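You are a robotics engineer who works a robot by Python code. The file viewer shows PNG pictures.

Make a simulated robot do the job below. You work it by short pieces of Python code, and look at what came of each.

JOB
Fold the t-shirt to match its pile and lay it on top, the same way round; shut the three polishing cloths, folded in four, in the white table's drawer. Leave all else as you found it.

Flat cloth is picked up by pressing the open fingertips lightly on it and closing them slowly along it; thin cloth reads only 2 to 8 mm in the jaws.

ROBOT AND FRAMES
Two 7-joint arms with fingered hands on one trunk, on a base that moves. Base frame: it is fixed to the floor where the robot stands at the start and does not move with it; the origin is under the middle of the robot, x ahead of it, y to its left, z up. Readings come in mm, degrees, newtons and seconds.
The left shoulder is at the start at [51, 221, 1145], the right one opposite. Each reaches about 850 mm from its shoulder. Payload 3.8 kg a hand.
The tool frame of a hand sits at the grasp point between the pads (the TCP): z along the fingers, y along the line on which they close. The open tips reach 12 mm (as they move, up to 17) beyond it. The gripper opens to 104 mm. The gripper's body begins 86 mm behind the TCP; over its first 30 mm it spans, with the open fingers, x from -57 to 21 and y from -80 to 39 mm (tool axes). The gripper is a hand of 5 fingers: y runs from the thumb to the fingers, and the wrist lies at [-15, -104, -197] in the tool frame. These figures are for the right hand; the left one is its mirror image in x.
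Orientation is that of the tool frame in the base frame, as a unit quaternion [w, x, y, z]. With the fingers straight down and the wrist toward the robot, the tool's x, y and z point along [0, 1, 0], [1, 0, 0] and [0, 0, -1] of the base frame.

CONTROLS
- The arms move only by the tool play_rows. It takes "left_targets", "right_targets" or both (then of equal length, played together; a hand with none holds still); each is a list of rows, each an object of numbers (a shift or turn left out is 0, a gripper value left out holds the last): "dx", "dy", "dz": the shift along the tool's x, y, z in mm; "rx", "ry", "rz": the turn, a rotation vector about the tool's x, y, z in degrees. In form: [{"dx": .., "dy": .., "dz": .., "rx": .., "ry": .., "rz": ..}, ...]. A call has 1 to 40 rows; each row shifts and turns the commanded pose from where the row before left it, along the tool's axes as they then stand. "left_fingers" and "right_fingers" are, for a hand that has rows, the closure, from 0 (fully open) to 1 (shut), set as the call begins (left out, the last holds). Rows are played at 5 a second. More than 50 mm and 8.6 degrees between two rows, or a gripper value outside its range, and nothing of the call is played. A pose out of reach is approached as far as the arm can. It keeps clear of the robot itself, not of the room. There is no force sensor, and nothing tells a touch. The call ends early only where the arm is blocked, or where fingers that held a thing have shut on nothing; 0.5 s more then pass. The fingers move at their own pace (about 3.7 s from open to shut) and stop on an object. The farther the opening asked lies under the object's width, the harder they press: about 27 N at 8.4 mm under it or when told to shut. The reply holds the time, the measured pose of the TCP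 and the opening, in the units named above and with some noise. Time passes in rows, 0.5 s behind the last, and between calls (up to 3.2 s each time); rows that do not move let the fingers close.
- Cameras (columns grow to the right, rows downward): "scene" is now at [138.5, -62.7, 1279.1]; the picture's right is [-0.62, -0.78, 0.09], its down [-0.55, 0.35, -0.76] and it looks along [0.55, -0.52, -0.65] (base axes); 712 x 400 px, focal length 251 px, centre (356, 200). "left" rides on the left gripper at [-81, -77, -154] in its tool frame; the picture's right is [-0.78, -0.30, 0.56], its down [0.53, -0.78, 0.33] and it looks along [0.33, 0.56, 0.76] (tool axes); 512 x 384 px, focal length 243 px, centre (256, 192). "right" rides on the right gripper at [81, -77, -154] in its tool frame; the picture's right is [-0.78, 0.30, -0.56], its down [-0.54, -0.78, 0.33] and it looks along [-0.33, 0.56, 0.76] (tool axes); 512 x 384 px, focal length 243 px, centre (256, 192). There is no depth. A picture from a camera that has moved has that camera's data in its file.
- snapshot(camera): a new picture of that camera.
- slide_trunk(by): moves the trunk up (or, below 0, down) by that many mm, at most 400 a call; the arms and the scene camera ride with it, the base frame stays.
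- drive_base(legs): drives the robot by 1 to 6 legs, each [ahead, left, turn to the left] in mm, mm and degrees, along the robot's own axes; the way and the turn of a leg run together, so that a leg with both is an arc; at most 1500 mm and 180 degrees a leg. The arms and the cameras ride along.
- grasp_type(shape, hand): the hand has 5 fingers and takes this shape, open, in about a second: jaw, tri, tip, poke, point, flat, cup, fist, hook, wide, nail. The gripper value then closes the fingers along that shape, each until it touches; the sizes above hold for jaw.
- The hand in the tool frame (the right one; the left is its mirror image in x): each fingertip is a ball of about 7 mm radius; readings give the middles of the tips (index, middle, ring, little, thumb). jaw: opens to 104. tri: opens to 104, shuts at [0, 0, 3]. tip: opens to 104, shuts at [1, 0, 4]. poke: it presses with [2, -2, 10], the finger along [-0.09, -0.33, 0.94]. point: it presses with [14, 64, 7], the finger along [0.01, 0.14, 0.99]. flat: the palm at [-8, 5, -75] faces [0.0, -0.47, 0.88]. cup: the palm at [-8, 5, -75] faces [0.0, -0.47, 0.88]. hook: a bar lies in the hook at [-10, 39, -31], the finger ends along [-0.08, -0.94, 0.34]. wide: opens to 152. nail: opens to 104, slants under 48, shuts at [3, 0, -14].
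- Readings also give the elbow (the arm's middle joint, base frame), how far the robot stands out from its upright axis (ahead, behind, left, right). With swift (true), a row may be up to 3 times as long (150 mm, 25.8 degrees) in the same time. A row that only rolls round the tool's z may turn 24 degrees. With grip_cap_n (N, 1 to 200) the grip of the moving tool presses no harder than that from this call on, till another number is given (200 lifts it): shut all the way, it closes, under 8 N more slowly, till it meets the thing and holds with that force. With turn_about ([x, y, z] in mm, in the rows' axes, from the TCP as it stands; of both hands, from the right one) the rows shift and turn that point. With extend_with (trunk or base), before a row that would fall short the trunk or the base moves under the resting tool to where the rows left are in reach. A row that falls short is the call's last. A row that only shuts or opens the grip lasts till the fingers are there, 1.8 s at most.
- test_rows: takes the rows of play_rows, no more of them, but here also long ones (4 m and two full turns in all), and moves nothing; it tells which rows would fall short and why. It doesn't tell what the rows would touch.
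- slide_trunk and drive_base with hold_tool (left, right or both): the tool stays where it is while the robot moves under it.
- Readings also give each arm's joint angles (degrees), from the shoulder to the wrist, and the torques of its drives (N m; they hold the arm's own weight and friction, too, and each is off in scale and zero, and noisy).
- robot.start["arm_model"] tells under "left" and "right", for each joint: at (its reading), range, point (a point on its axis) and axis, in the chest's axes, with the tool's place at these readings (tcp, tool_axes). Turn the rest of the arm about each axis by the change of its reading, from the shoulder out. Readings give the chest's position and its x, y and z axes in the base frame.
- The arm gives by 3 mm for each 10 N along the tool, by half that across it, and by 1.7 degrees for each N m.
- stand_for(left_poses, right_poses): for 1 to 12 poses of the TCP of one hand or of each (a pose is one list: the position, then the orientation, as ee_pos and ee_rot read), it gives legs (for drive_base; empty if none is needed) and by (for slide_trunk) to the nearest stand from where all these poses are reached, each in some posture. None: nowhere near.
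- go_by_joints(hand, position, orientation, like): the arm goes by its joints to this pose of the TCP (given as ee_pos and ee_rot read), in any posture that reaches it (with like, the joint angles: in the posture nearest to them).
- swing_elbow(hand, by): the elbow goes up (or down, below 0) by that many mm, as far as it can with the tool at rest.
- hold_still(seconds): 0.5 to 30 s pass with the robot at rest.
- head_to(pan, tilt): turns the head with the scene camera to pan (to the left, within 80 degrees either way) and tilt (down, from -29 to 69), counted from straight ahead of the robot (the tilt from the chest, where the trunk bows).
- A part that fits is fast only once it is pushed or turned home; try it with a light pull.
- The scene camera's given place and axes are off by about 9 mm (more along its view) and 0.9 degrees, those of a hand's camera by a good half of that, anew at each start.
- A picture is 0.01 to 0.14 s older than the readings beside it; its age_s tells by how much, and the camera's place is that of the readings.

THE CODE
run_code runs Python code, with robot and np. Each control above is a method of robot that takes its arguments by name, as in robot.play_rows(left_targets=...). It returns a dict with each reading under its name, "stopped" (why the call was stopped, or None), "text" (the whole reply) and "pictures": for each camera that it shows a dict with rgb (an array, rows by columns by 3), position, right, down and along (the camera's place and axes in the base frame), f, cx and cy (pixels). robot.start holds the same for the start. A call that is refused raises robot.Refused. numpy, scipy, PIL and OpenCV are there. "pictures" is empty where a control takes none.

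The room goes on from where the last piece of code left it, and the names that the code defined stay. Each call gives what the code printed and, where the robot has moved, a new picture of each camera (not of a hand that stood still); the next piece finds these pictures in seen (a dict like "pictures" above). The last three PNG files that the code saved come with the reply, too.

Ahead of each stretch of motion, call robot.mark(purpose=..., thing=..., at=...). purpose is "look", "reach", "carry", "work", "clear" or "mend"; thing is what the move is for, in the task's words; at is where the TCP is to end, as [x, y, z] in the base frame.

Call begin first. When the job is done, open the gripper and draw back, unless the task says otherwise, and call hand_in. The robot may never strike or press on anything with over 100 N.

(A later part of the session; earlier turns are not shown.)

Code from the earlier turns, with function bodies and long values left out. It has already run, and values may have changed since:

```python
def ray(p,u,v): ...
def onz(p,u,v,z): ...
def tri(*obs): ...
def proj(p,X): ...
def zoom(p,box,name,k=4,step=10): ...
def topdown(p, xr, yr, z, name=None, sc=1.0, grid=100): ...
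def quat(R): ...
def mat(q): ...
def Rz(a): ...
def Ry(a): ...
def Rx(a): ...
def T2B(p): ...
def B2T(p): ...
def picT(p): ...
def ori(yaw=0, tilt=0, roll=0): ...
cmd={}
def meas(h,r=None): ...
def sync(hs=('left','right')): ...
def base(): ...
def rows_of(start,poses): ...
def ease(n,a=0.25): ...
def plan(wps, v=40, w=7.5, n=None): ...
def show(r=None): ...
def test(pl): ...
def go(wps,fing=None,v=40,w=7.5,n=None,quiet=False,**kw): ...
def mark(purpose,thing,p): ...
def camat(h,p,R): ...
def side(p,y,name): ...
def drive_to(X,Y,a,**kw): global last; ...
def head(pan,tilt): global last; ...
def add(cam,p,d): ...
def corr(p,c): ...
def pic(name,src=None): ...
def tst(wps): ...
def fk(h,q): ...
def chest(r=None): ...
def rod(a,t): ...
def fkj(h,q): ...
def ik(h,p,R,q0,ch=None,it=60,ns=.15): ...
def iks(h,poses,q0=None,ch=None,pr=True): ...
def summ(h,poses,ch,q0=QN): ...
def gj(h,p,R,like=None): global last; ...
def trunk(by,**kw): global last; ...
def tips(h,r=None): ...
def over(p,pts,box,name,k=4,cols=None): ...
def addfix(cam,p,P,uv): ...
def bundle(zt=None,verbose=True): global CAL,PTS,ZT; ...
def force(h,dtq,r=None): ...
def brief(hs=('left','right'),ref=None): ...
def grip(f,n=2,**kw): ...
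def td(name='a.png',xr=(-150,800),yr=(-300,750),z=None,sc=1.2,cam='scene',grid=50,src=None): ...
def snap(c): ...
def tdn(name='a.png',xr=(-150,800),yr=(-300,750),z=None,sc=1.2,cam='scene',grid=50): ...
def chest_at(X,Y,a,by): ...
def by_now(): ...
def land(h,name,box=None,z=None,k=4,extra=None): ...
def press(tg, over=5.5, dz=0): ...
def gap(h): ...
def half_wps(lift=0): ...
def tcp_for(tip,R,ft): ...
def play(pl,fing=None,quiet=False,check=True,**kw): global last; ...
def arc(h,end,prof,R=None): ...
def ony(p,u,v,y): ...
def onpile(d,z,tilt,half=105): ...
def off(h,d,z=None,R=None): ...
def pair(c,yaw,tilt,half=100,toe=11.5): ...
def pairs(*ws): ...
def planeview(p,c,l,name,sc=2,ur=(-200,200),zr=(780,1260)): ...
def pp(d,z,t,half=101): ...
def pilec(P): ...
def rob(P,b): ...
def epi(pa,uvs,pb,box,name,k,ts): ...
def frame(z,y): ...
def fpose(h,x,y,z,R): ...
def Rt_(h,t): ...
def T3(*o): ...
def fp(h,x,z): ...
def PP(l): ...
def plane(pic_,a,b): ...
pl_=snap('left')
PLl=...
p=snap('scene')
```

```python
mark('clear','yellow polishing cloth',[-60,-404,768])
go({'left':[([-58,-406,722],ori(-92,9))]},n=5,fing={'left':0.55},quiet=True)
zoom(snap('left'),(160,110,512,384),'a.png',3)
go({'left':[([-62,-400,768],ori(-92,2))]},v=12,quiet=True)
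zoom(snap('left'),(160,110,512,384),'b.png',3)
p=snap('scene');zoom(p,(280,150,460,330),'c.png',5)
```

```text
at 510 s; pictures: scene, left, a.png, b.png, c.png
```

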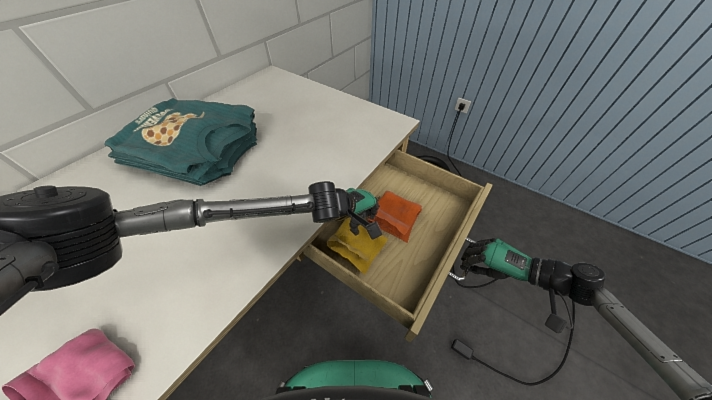

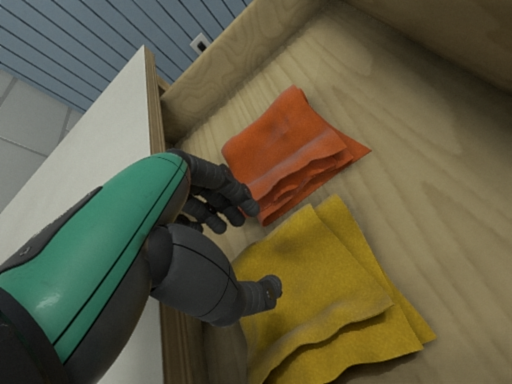

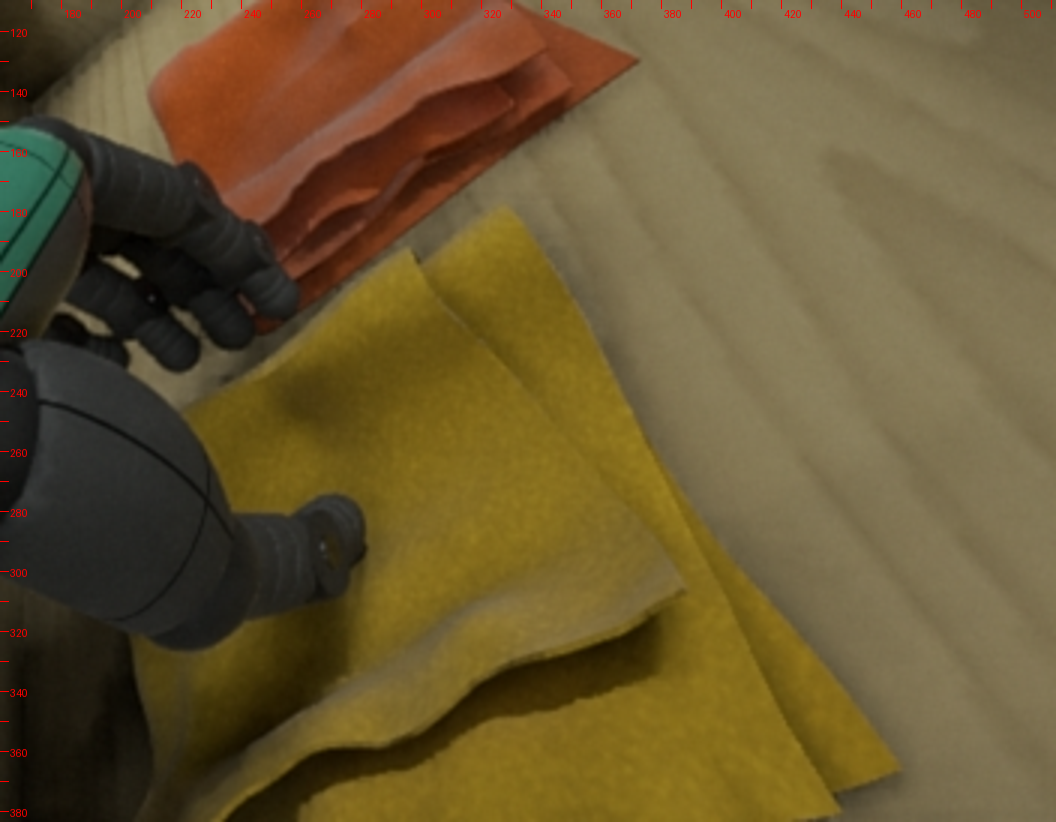

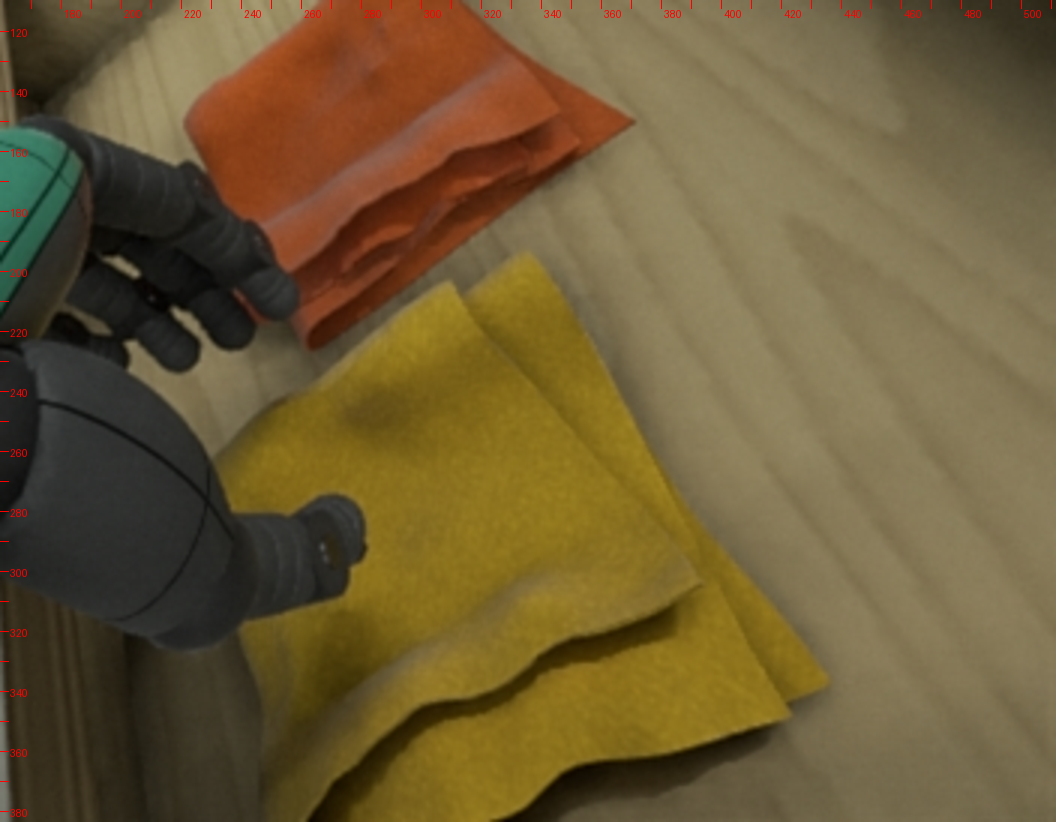

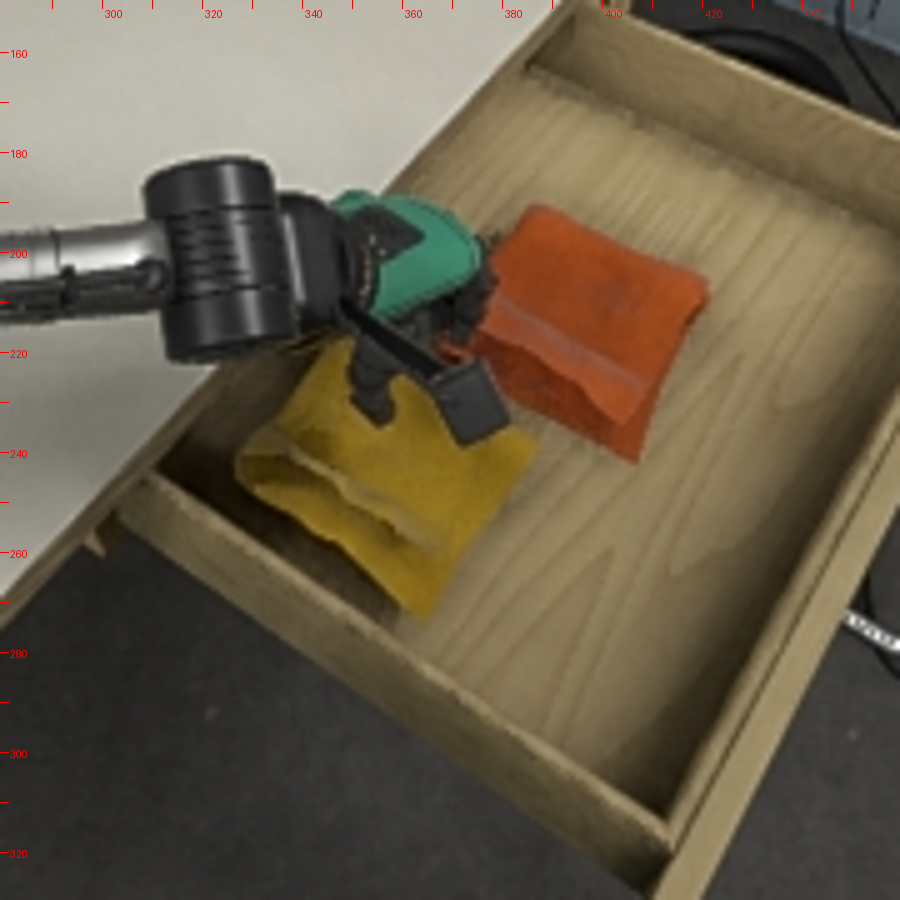

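```python
pl_=snap('left');p=snap('scene')
topdown(pl_,(-200,30),(-600,-260),715,'a.png',3,20)
topdown(p,(-200,30),(-600,-260),715,'b.png',3,20)
print(tri((pl_,394,304),(p,367,260)),tri((pl_,424,348),(p,361,272)),tri((pl_,436,338),(p,364.5,273.5)))
print('orange',tri((pl_,345,148),(p,404.5,234)),tri((pl_,371,150),(p,407,242)),tri((pl_,263,226),(p,367.5,219)))
```

```text
(array([-122. , -330. ,  737.1]), [0.5, 0.5]) (array([-121. , -304.3,  711.3]), [1.0, 1.0]) (array([-130.2, -306.7,  709.4]), [1.0, 1.0])
orange (array([-159.2, -469.7,  703.9]), [1.1, 1.1]) (array([-176.4, -452.9,  700.6]), [1.1, 1.1]) (array([ -45.3, -448.2,  706.6]), [3.4, 3.4])
at 510 s; pictures: a.png, b.png
```

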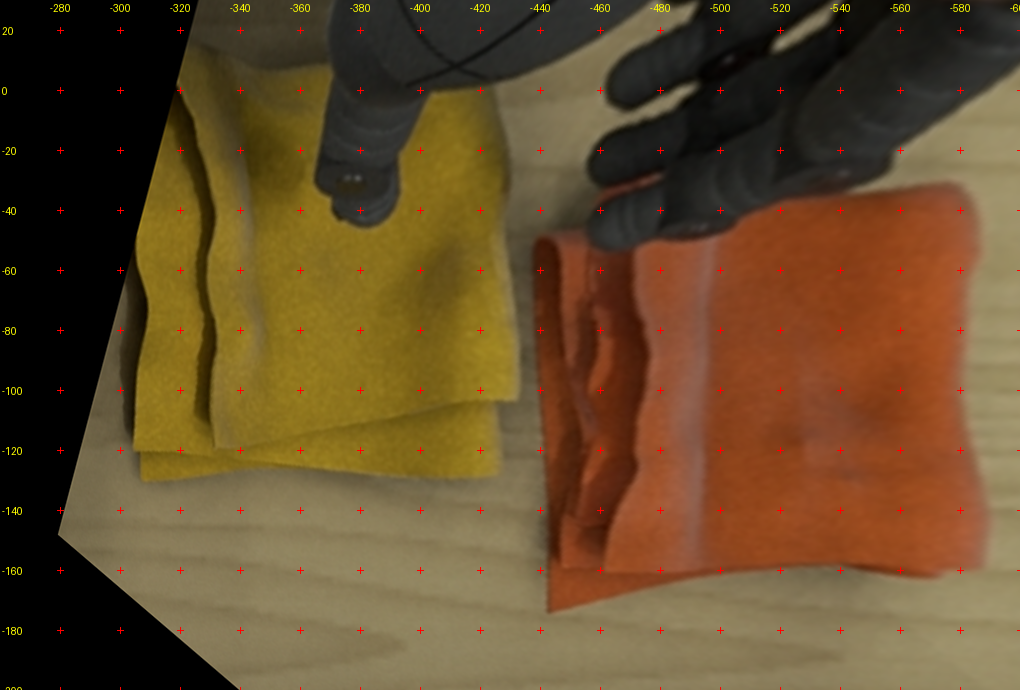

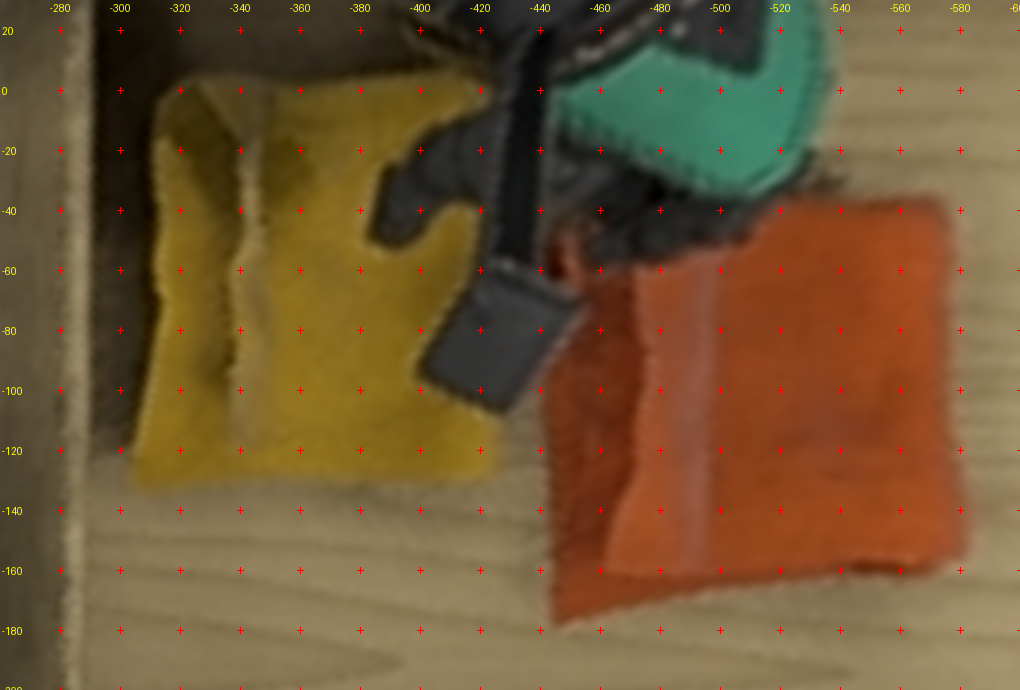

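```python
PLl=[([-55,-392,850],ori(-91,0)),([70,-290,895],ori(-90,0)),([150,-80,895],ori(-88,0)),([148,102,868],ori(-86,-2))]
back=[([147,103,812],ori(-86,-2)),([147,112,812],ori(-86,-2)),([150,90,920],ori(-88,-2)),([150,-100,928],ori(-90,-4)),([40,-315,928],ori(-90,-8)),([-195,-345,915],ori(-90,-14)),([-198,-372,808],ori(-90,-14)),([-200,-410,724],ori(-90,9))]
_=iks('left',PP(PLl+back))
test(plan({'left':PLl},v=32));test(plan({'left':PLl+back},v=45))
```

```text
l [ -55. -392.  850.] q [ 66.  31. -85. 100.  41. -54.  41.] err 0 margin 44 elb [ 120.   -2. 1092.] wr [ -38. -288. 1047.]
l [  70. -290.  895.] q [ 63.  60. -76. 115.  56. -50.  25.] err 0 margin 29 elb [ 163.  132. 1135.] wr [  85. -186. 1092.]
l [150. -80. 895.] q [ 49. 104. -75. 130.  85. -25.  -9.] err 0 margin 14 elb [ 102.  305. 1254.] wr [ 161.   25. 1092.]
l [148. 102. 868.] q [  68.  131. -108.  129.  124.  -26.  -69.] err 0 margin 15 elb [ -14.  381. 1285.] wr [ 156.  200. 1069.]
l [147. 103. 812.] q [  73.  123. -119.  122.  124.  -20.  -74.] err 0 margin 22 elb [  14.  374. 1255.] wr [ 155.  201. 1013.]
l [147. 112. 812.] q [  74.  125. -120.  122.  125.  -21.  -77.] err 0 margin 22 elb [   6.  378. 1254.] wr [ 155.  210. 1013.]
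l [150.  90. 920.] q [ 70. 136. -99. 133. 122. -36. -63.] err 0 margin 11 elb [ -38.  388. 1291.] wr [ 161.  188. 1121.]
l [ 150. -100.  928.] q [ 47. 101. -63. 129.  88. -37.  -7.] err 0 margin 15 elb [ 112.  294. 1249.] wr [ 165.  -10. 1132.]
l [  40. -315.  928.] q [ 61.  47. -65. 111.  58. -70.  23.] err 0 margin 33 elb [ 150.   75. 1107.] wr [  55. -239. 1138.]
l [-195. -345.  915.] q [ 76.  14. -88. 106.  53. -80.  57.] err 0 margin 35 elb [  76.  -85. 1125.] wr [-180. -291. 1132.]
l [-198. -372.  808.] q [ 63.   9. -91.  91.  41. -70.  52.] err 0 margin 32 elb [  41.  -80. 1067.] wr [-183. -318. 1025.]
l [-200. -410.  724.] q [ 42.  10. -86.  82.   1. -48.  59.] err 0 margin 33 elb [  5. -21. 988.] wr [-185. -276.  902.]
['every row is in reach']
['every row is in reach']
at 510 s; pictures: scene
```

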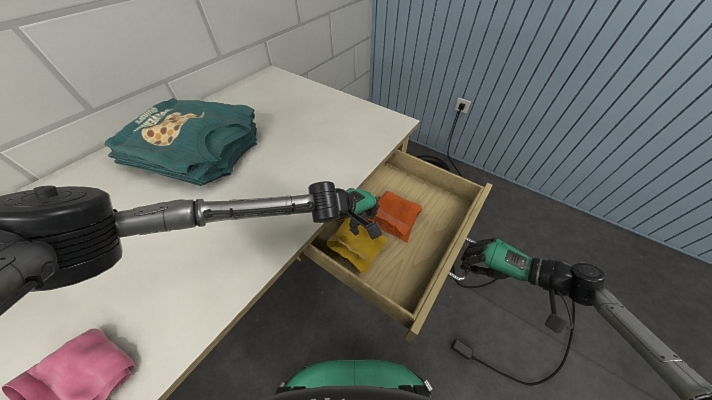

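```python
PLl[0]=([-62,-395,850],ori(-91,0))
mark('reach','pink polishing cloth',[147,103,812])
go({'left':PLl},v=34,fing={'left':0.6})
pl_=snap('left');topdown(pl_,(40,260),(20,240),ZT+16,'b.png',3.5,20)
print(tips('left'))
p=tdn('a.png',xr=(-300,50),yr=(-700,-250),z=712,sc=2.2)
```

```text
t 515.9 stopped None base [-315.6   11.   -54.4] chest [-321.7   18.8 1220.8] bow 4.2 [-291.0, 165.0] out [440.0, 340.0, 560.0, 510.0]
left [148.9 102.8 867.8] err [ 0.9  0.8 -0.2] 0.6deg w 40.8 q [80.2, 134.0, -113.9, 128.2, 113.6, -33.1, -63.4] tq [-1.64, 0.93, 6.74, 1.48, 0.4, 0.21, -0.09] elb [ -38.5  395.3 1251.1]
right [-331.1 -474.5  719.6] err [ 3.9  1.5 -0.4] 1.1deg w 0.0 q [-10.6, 42.1, -4.0, 80.6, 119.9, -52.7, -103.3] tq [4.96, 11.25, 7.14, 3.2, 0.97, -0.29, 0.43] elb [-653.1 -233.8 1000.1]
[[145.1  74.7 862.5]
 [162.4  75.3 862.5]
 [178.1  76.  866.7]
 [193.2  75.7 878.8]
 [147.3 131.6 865.3]]
at 516 s; pictures: scene, left, b.png, a.png
```

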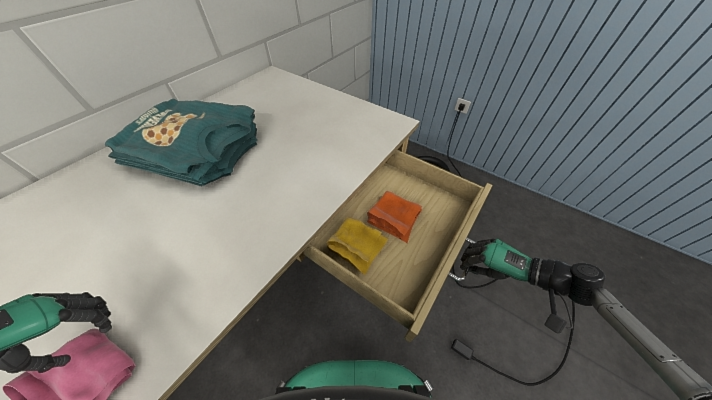

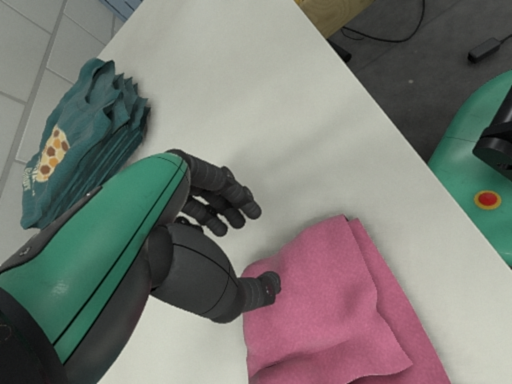

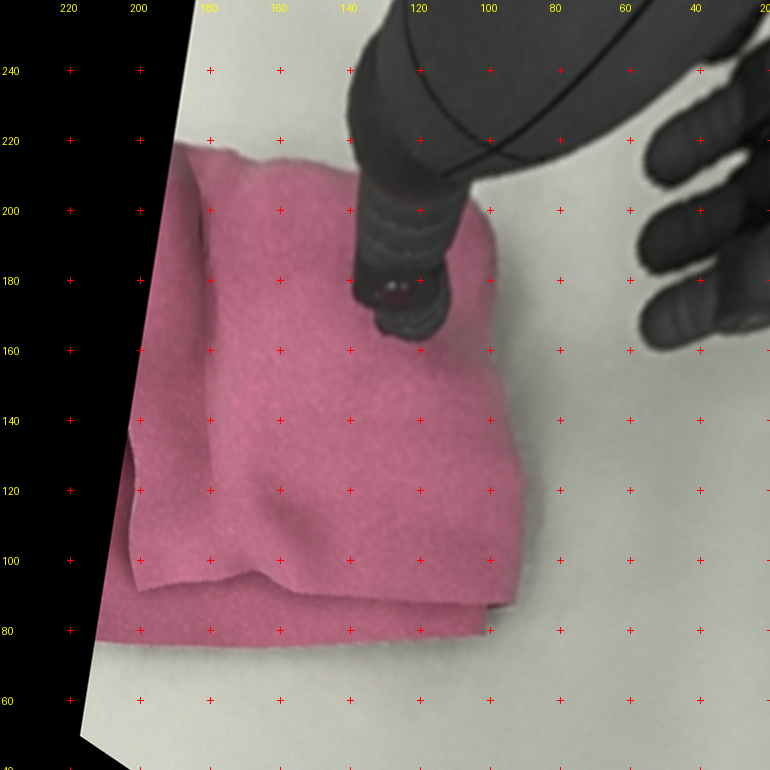

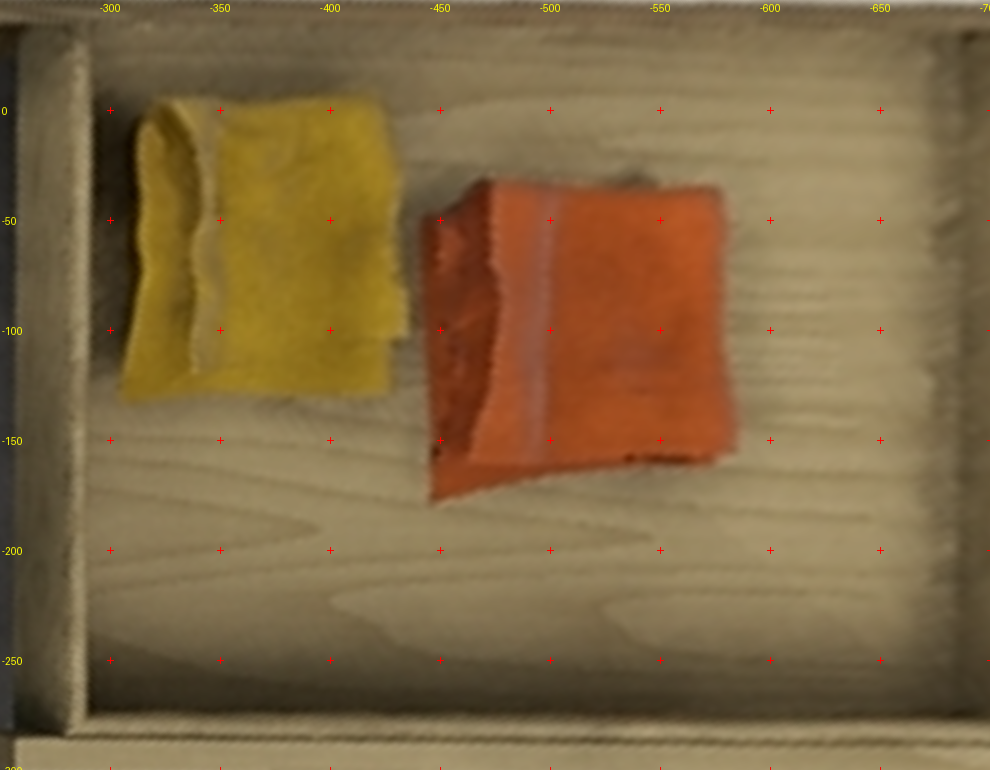

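```python
go({'left':[([145,104,838],ori(-87,-2))]},v=18,quiet=True)
press({'left':(145,104,ori(-87,-2))},over=3.5,dz=1.5)
p0,R_=cmd['left'];d=-R_[:,1].copy();d[2]=0
play({'left':[(p0+d*min(19,2.8*(i+1)),R_) for i in range(10)]},fing={'left':1.0},quiet=True,grip_cap_n=12)
print(gap('left'));brief(['left'])
zoom(snap('left'),(160,110,460,384),'a.png',3)
mark('carry','pink polishing cloth',[-197,-410,724])
PLl=[([146,124,850],ori(-87,-2)),([150,70,922],ori(-88,-2)),([150,-100,930],ori(-90,-4)),([40,-312,930],ori(-90,-8)),([-190,-345,915],ori(-90,-14))]
go({'left':PLl},v=26,quiet=True);print(gap('left'))
pl_=snap('left');zoom(pl_,(120,80,460,384),'b.png',3)
p=snap('scene');zoom(p,(300,150,480,340),'c.png',5)
```

```text
pressed by {'left': np.float64(2.8)} {'left': np.float64(812.3)}
([17.7, 21.3], 16.9)
l [145.6 122.5 812.4] err [ 1.6 -0.4  2.2] w 0.0 tq [-3.1, 1.0, 4.39, 0.99, -0.11, -0.31, -0.14] tipz [4.7, 4.2, -0.4, -11.6, 2.0] 
([16.6, 20.2], 15.4)
at 529 s; pictures: scene, left, a.png, b.png, c.png
```

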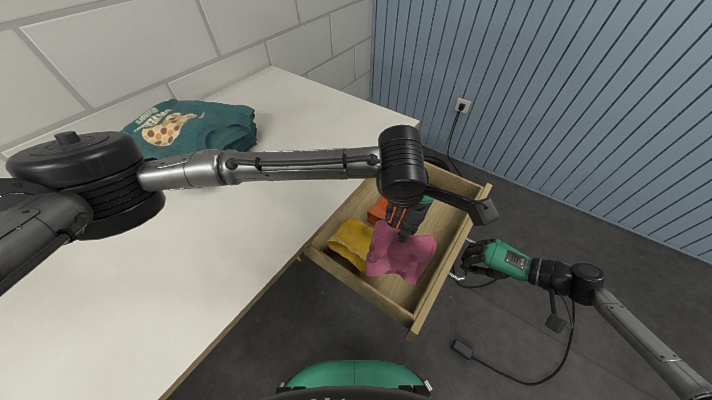

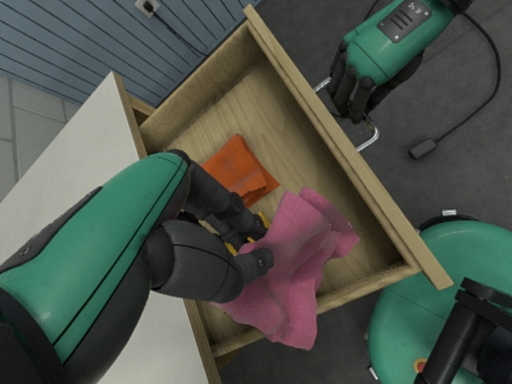

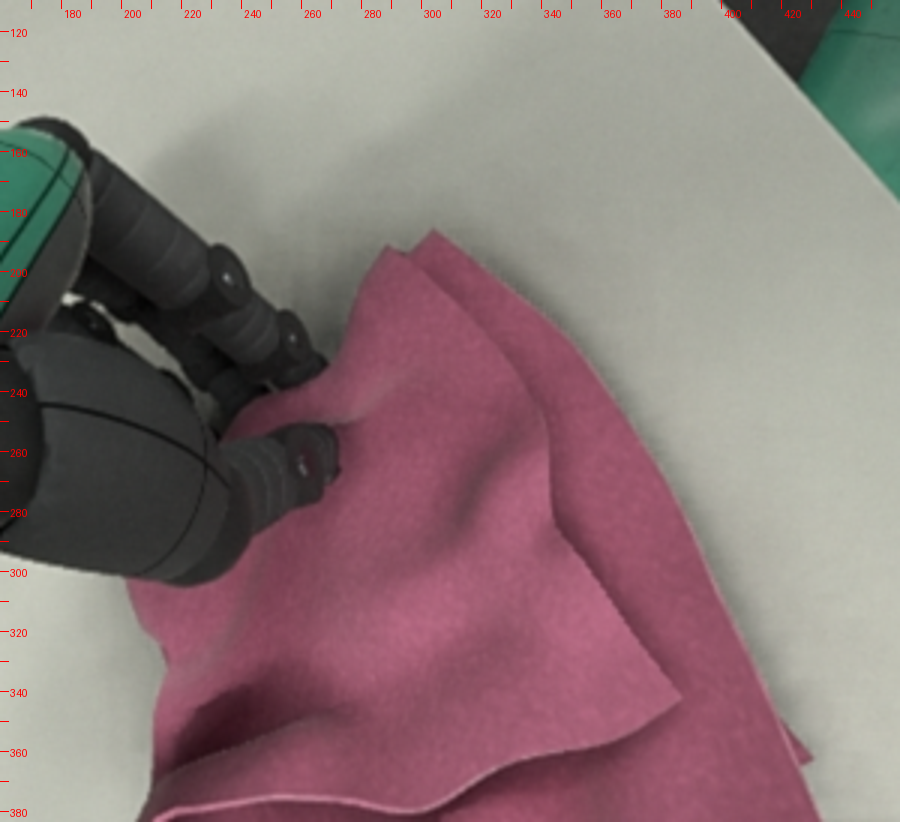

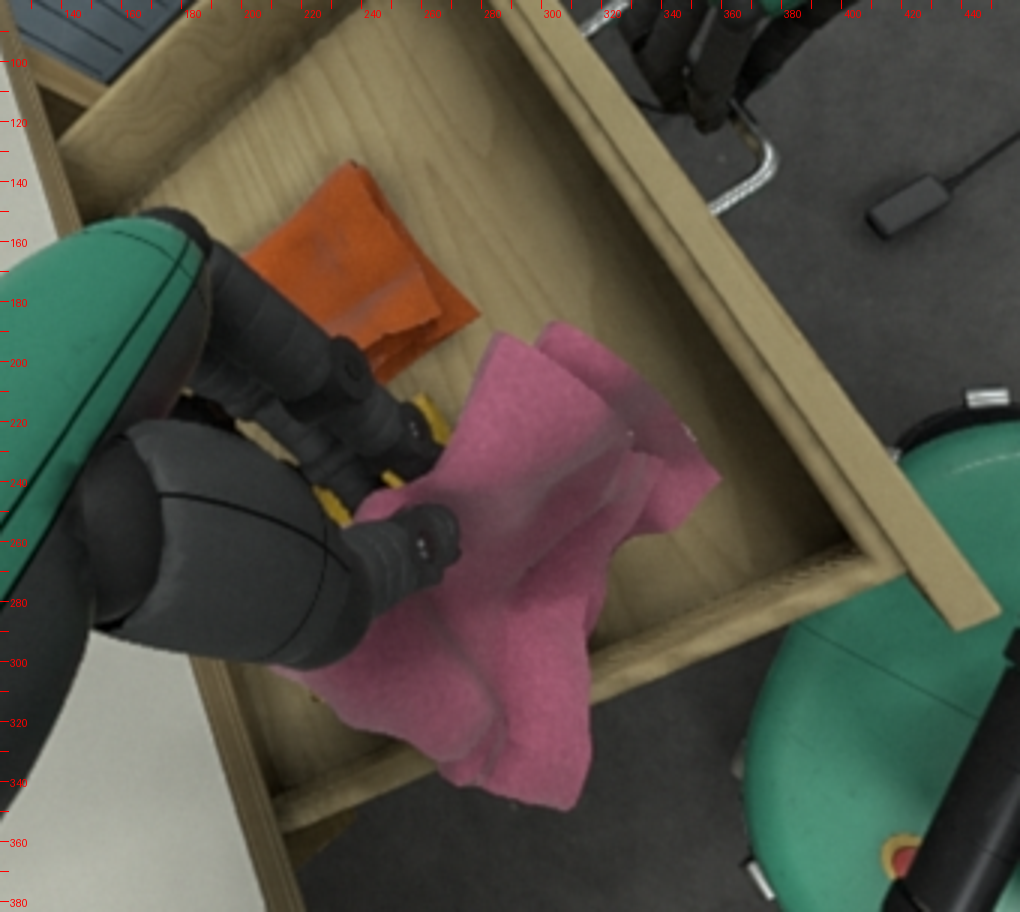

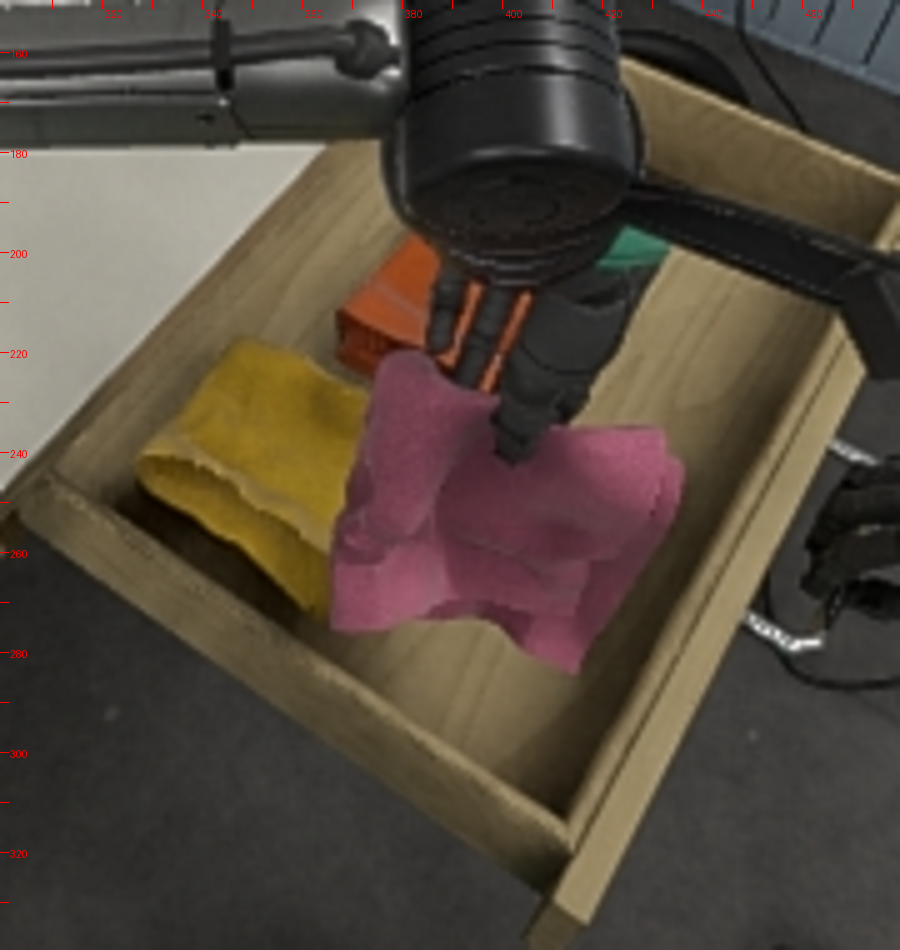

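```python
print(tri((pl_,356,239),(p,413,284)));print(tri((pl_,303,187),(p,433,243)));print(tri((pl_,305,349),(p,364,276)));print(tri((pl_,207,301),(p,377,220)))
```

```text
(array([-244.7, -315.8,  798.8]), [1.6, 1.6])
(array([-242.5, -364. ,  902.6]), [1.3, 1.3])
(array([-161.3, -252.8,  852.6]), [1.1, 1.1])
(array([-141.1, -325. ,  933.2]), [3.7, 3.7])
at 529 s; pictures: none, as the robot has not moved
```

```python
PLl=[([-194,-360,857],ori(-90,-14)),([-196,-372,815],ori(-90,-14)),([-197,-397,774],ori(-90,-6)),([-197,-411,741],ori(-90,4)),([-197,-414,724],ori(-90,8))]
go({'left':PLl},v=16,quiet=True);brief(['left'])
zoom(snap('left'),(120,110,512,384),'b.png',3)
p=snap('scene');zoom(p,(300,170,480,350),'c.png',5)
```

```text
l [-196.8 -413.2  723.5] err [ 0.2  0.8 -0.5] w 0.0 tq [11.61, -4.25, 6.45, 3.23, -0.61, 0.15, -0.13] tipz [4.0, 3.9, -0.4, -11.6, 2.7]
at 533 s; pictures: scene, left, b.png, c.png
```

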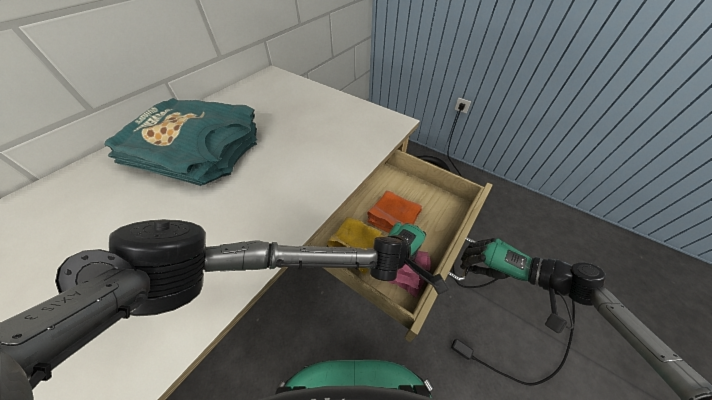

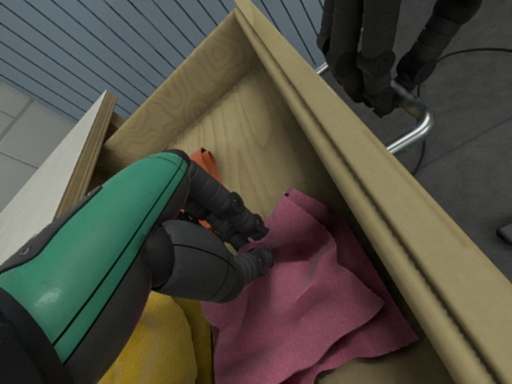

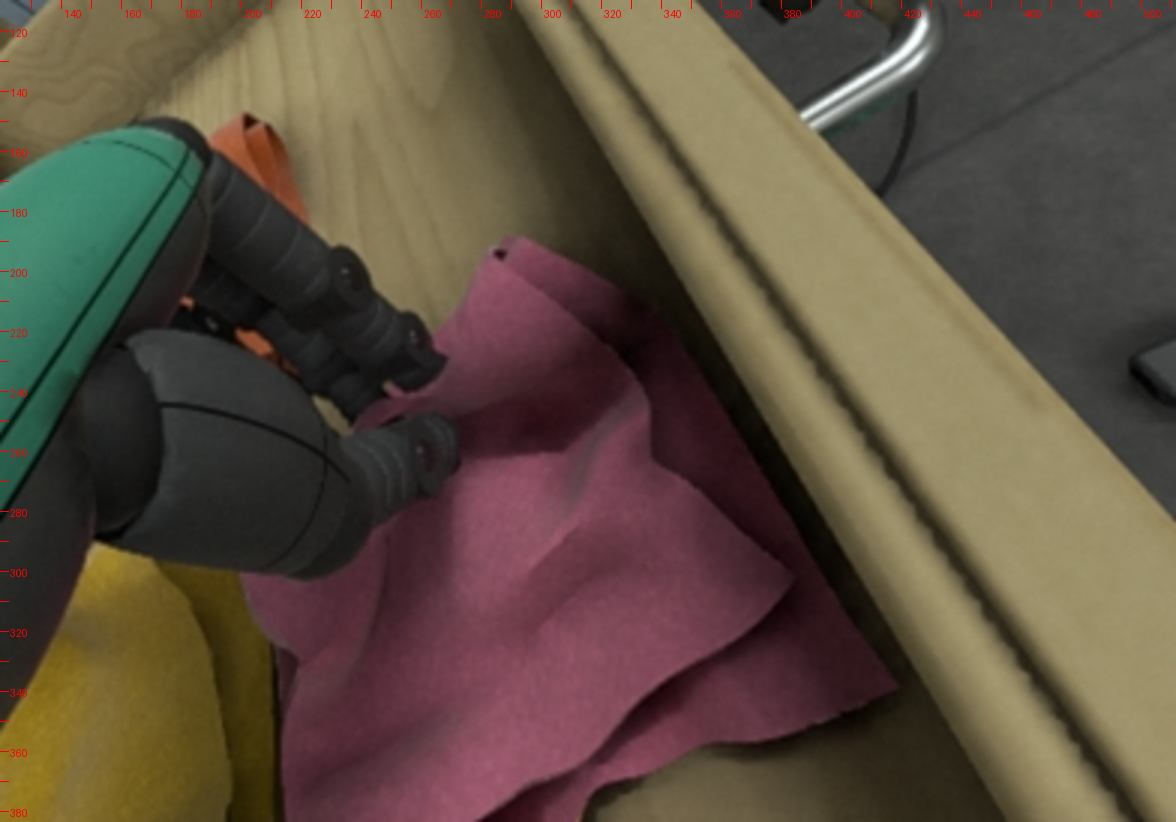

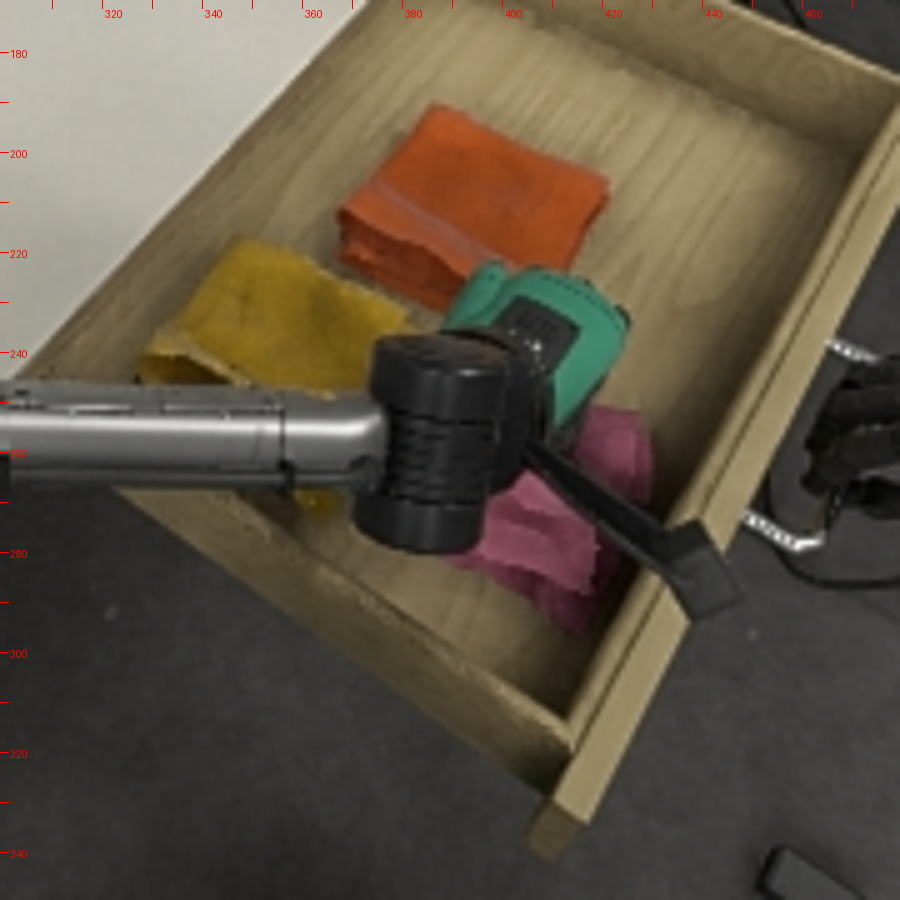

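```python
mark('clear','pink polishing cloth',[-190,-380,800])
go({'left':[([-197,-411,723],ori(-90,8))]},n=5,fing={'left':0.55},quiet=True)
go({'left':[([-196,-404,768],ori(-90,6))]},v=12,quiet=True)
pa=snap('left');zoom(pa,(100,110,512,384),'a.png',2)
topdown(pa,(-290,30),(-520,-260),715,'b.png',3,20)
```

```text
at 536 s; pictures: scene, left, a.png, b.png
```

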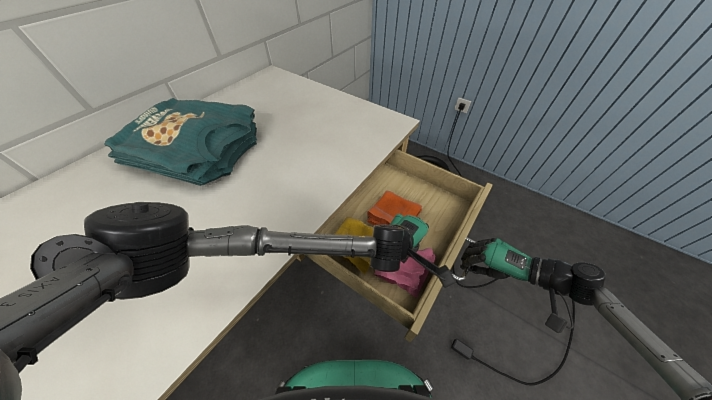

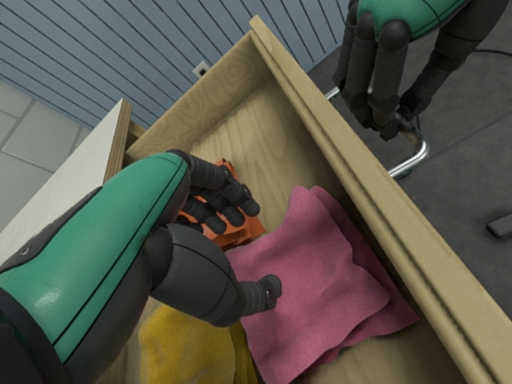

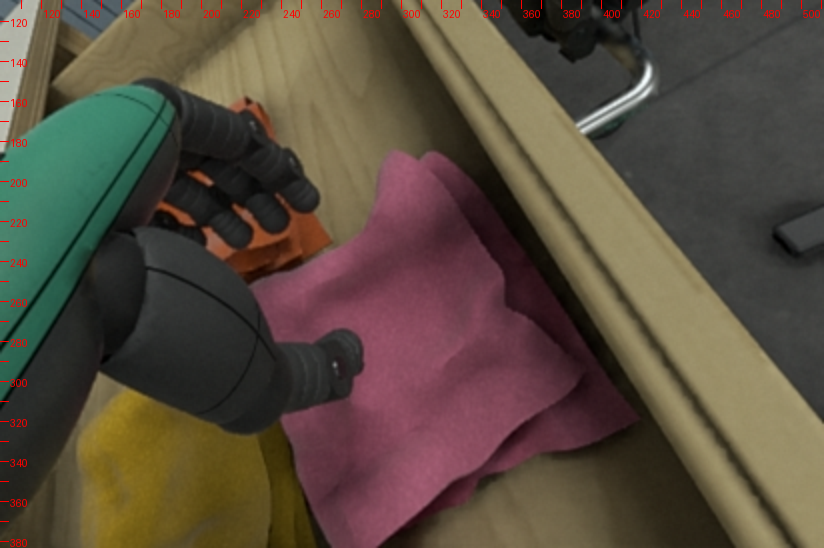

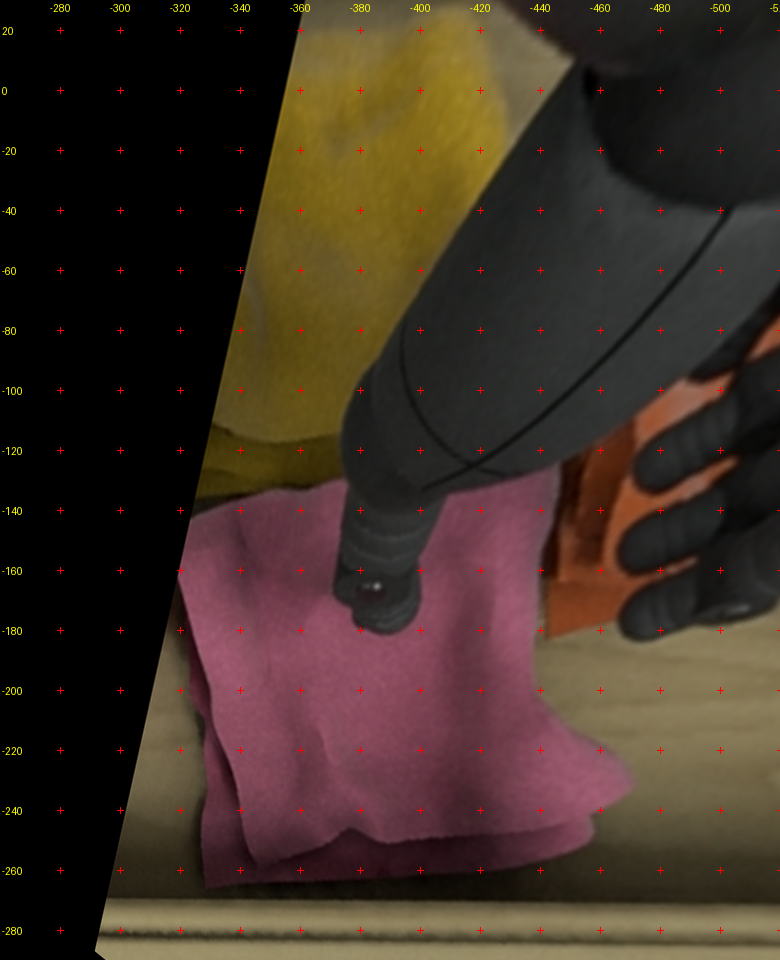

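```python
mark('clear','pink polishing cloth',[-160,-335,805])
go({'left':[([-160,-335,805],ori(-88,4))]},v=18,quiet=True)
pb=snap('left');zoom(pb,(100,130,400,384),'a.png',4)
q=dict(pb);q['rgb']=np.clip(255*(pb['rgb']/255.)**0.55,0,255).astype(np.uint8);zoom(q,(130,260,330,384),'b.png',6)
p=snap('scene');zoom(p,(300,170,480,350),'c.png',5)
```

```text
at 538 s; pictures: scene, left, a.png, b.png, c.png
```

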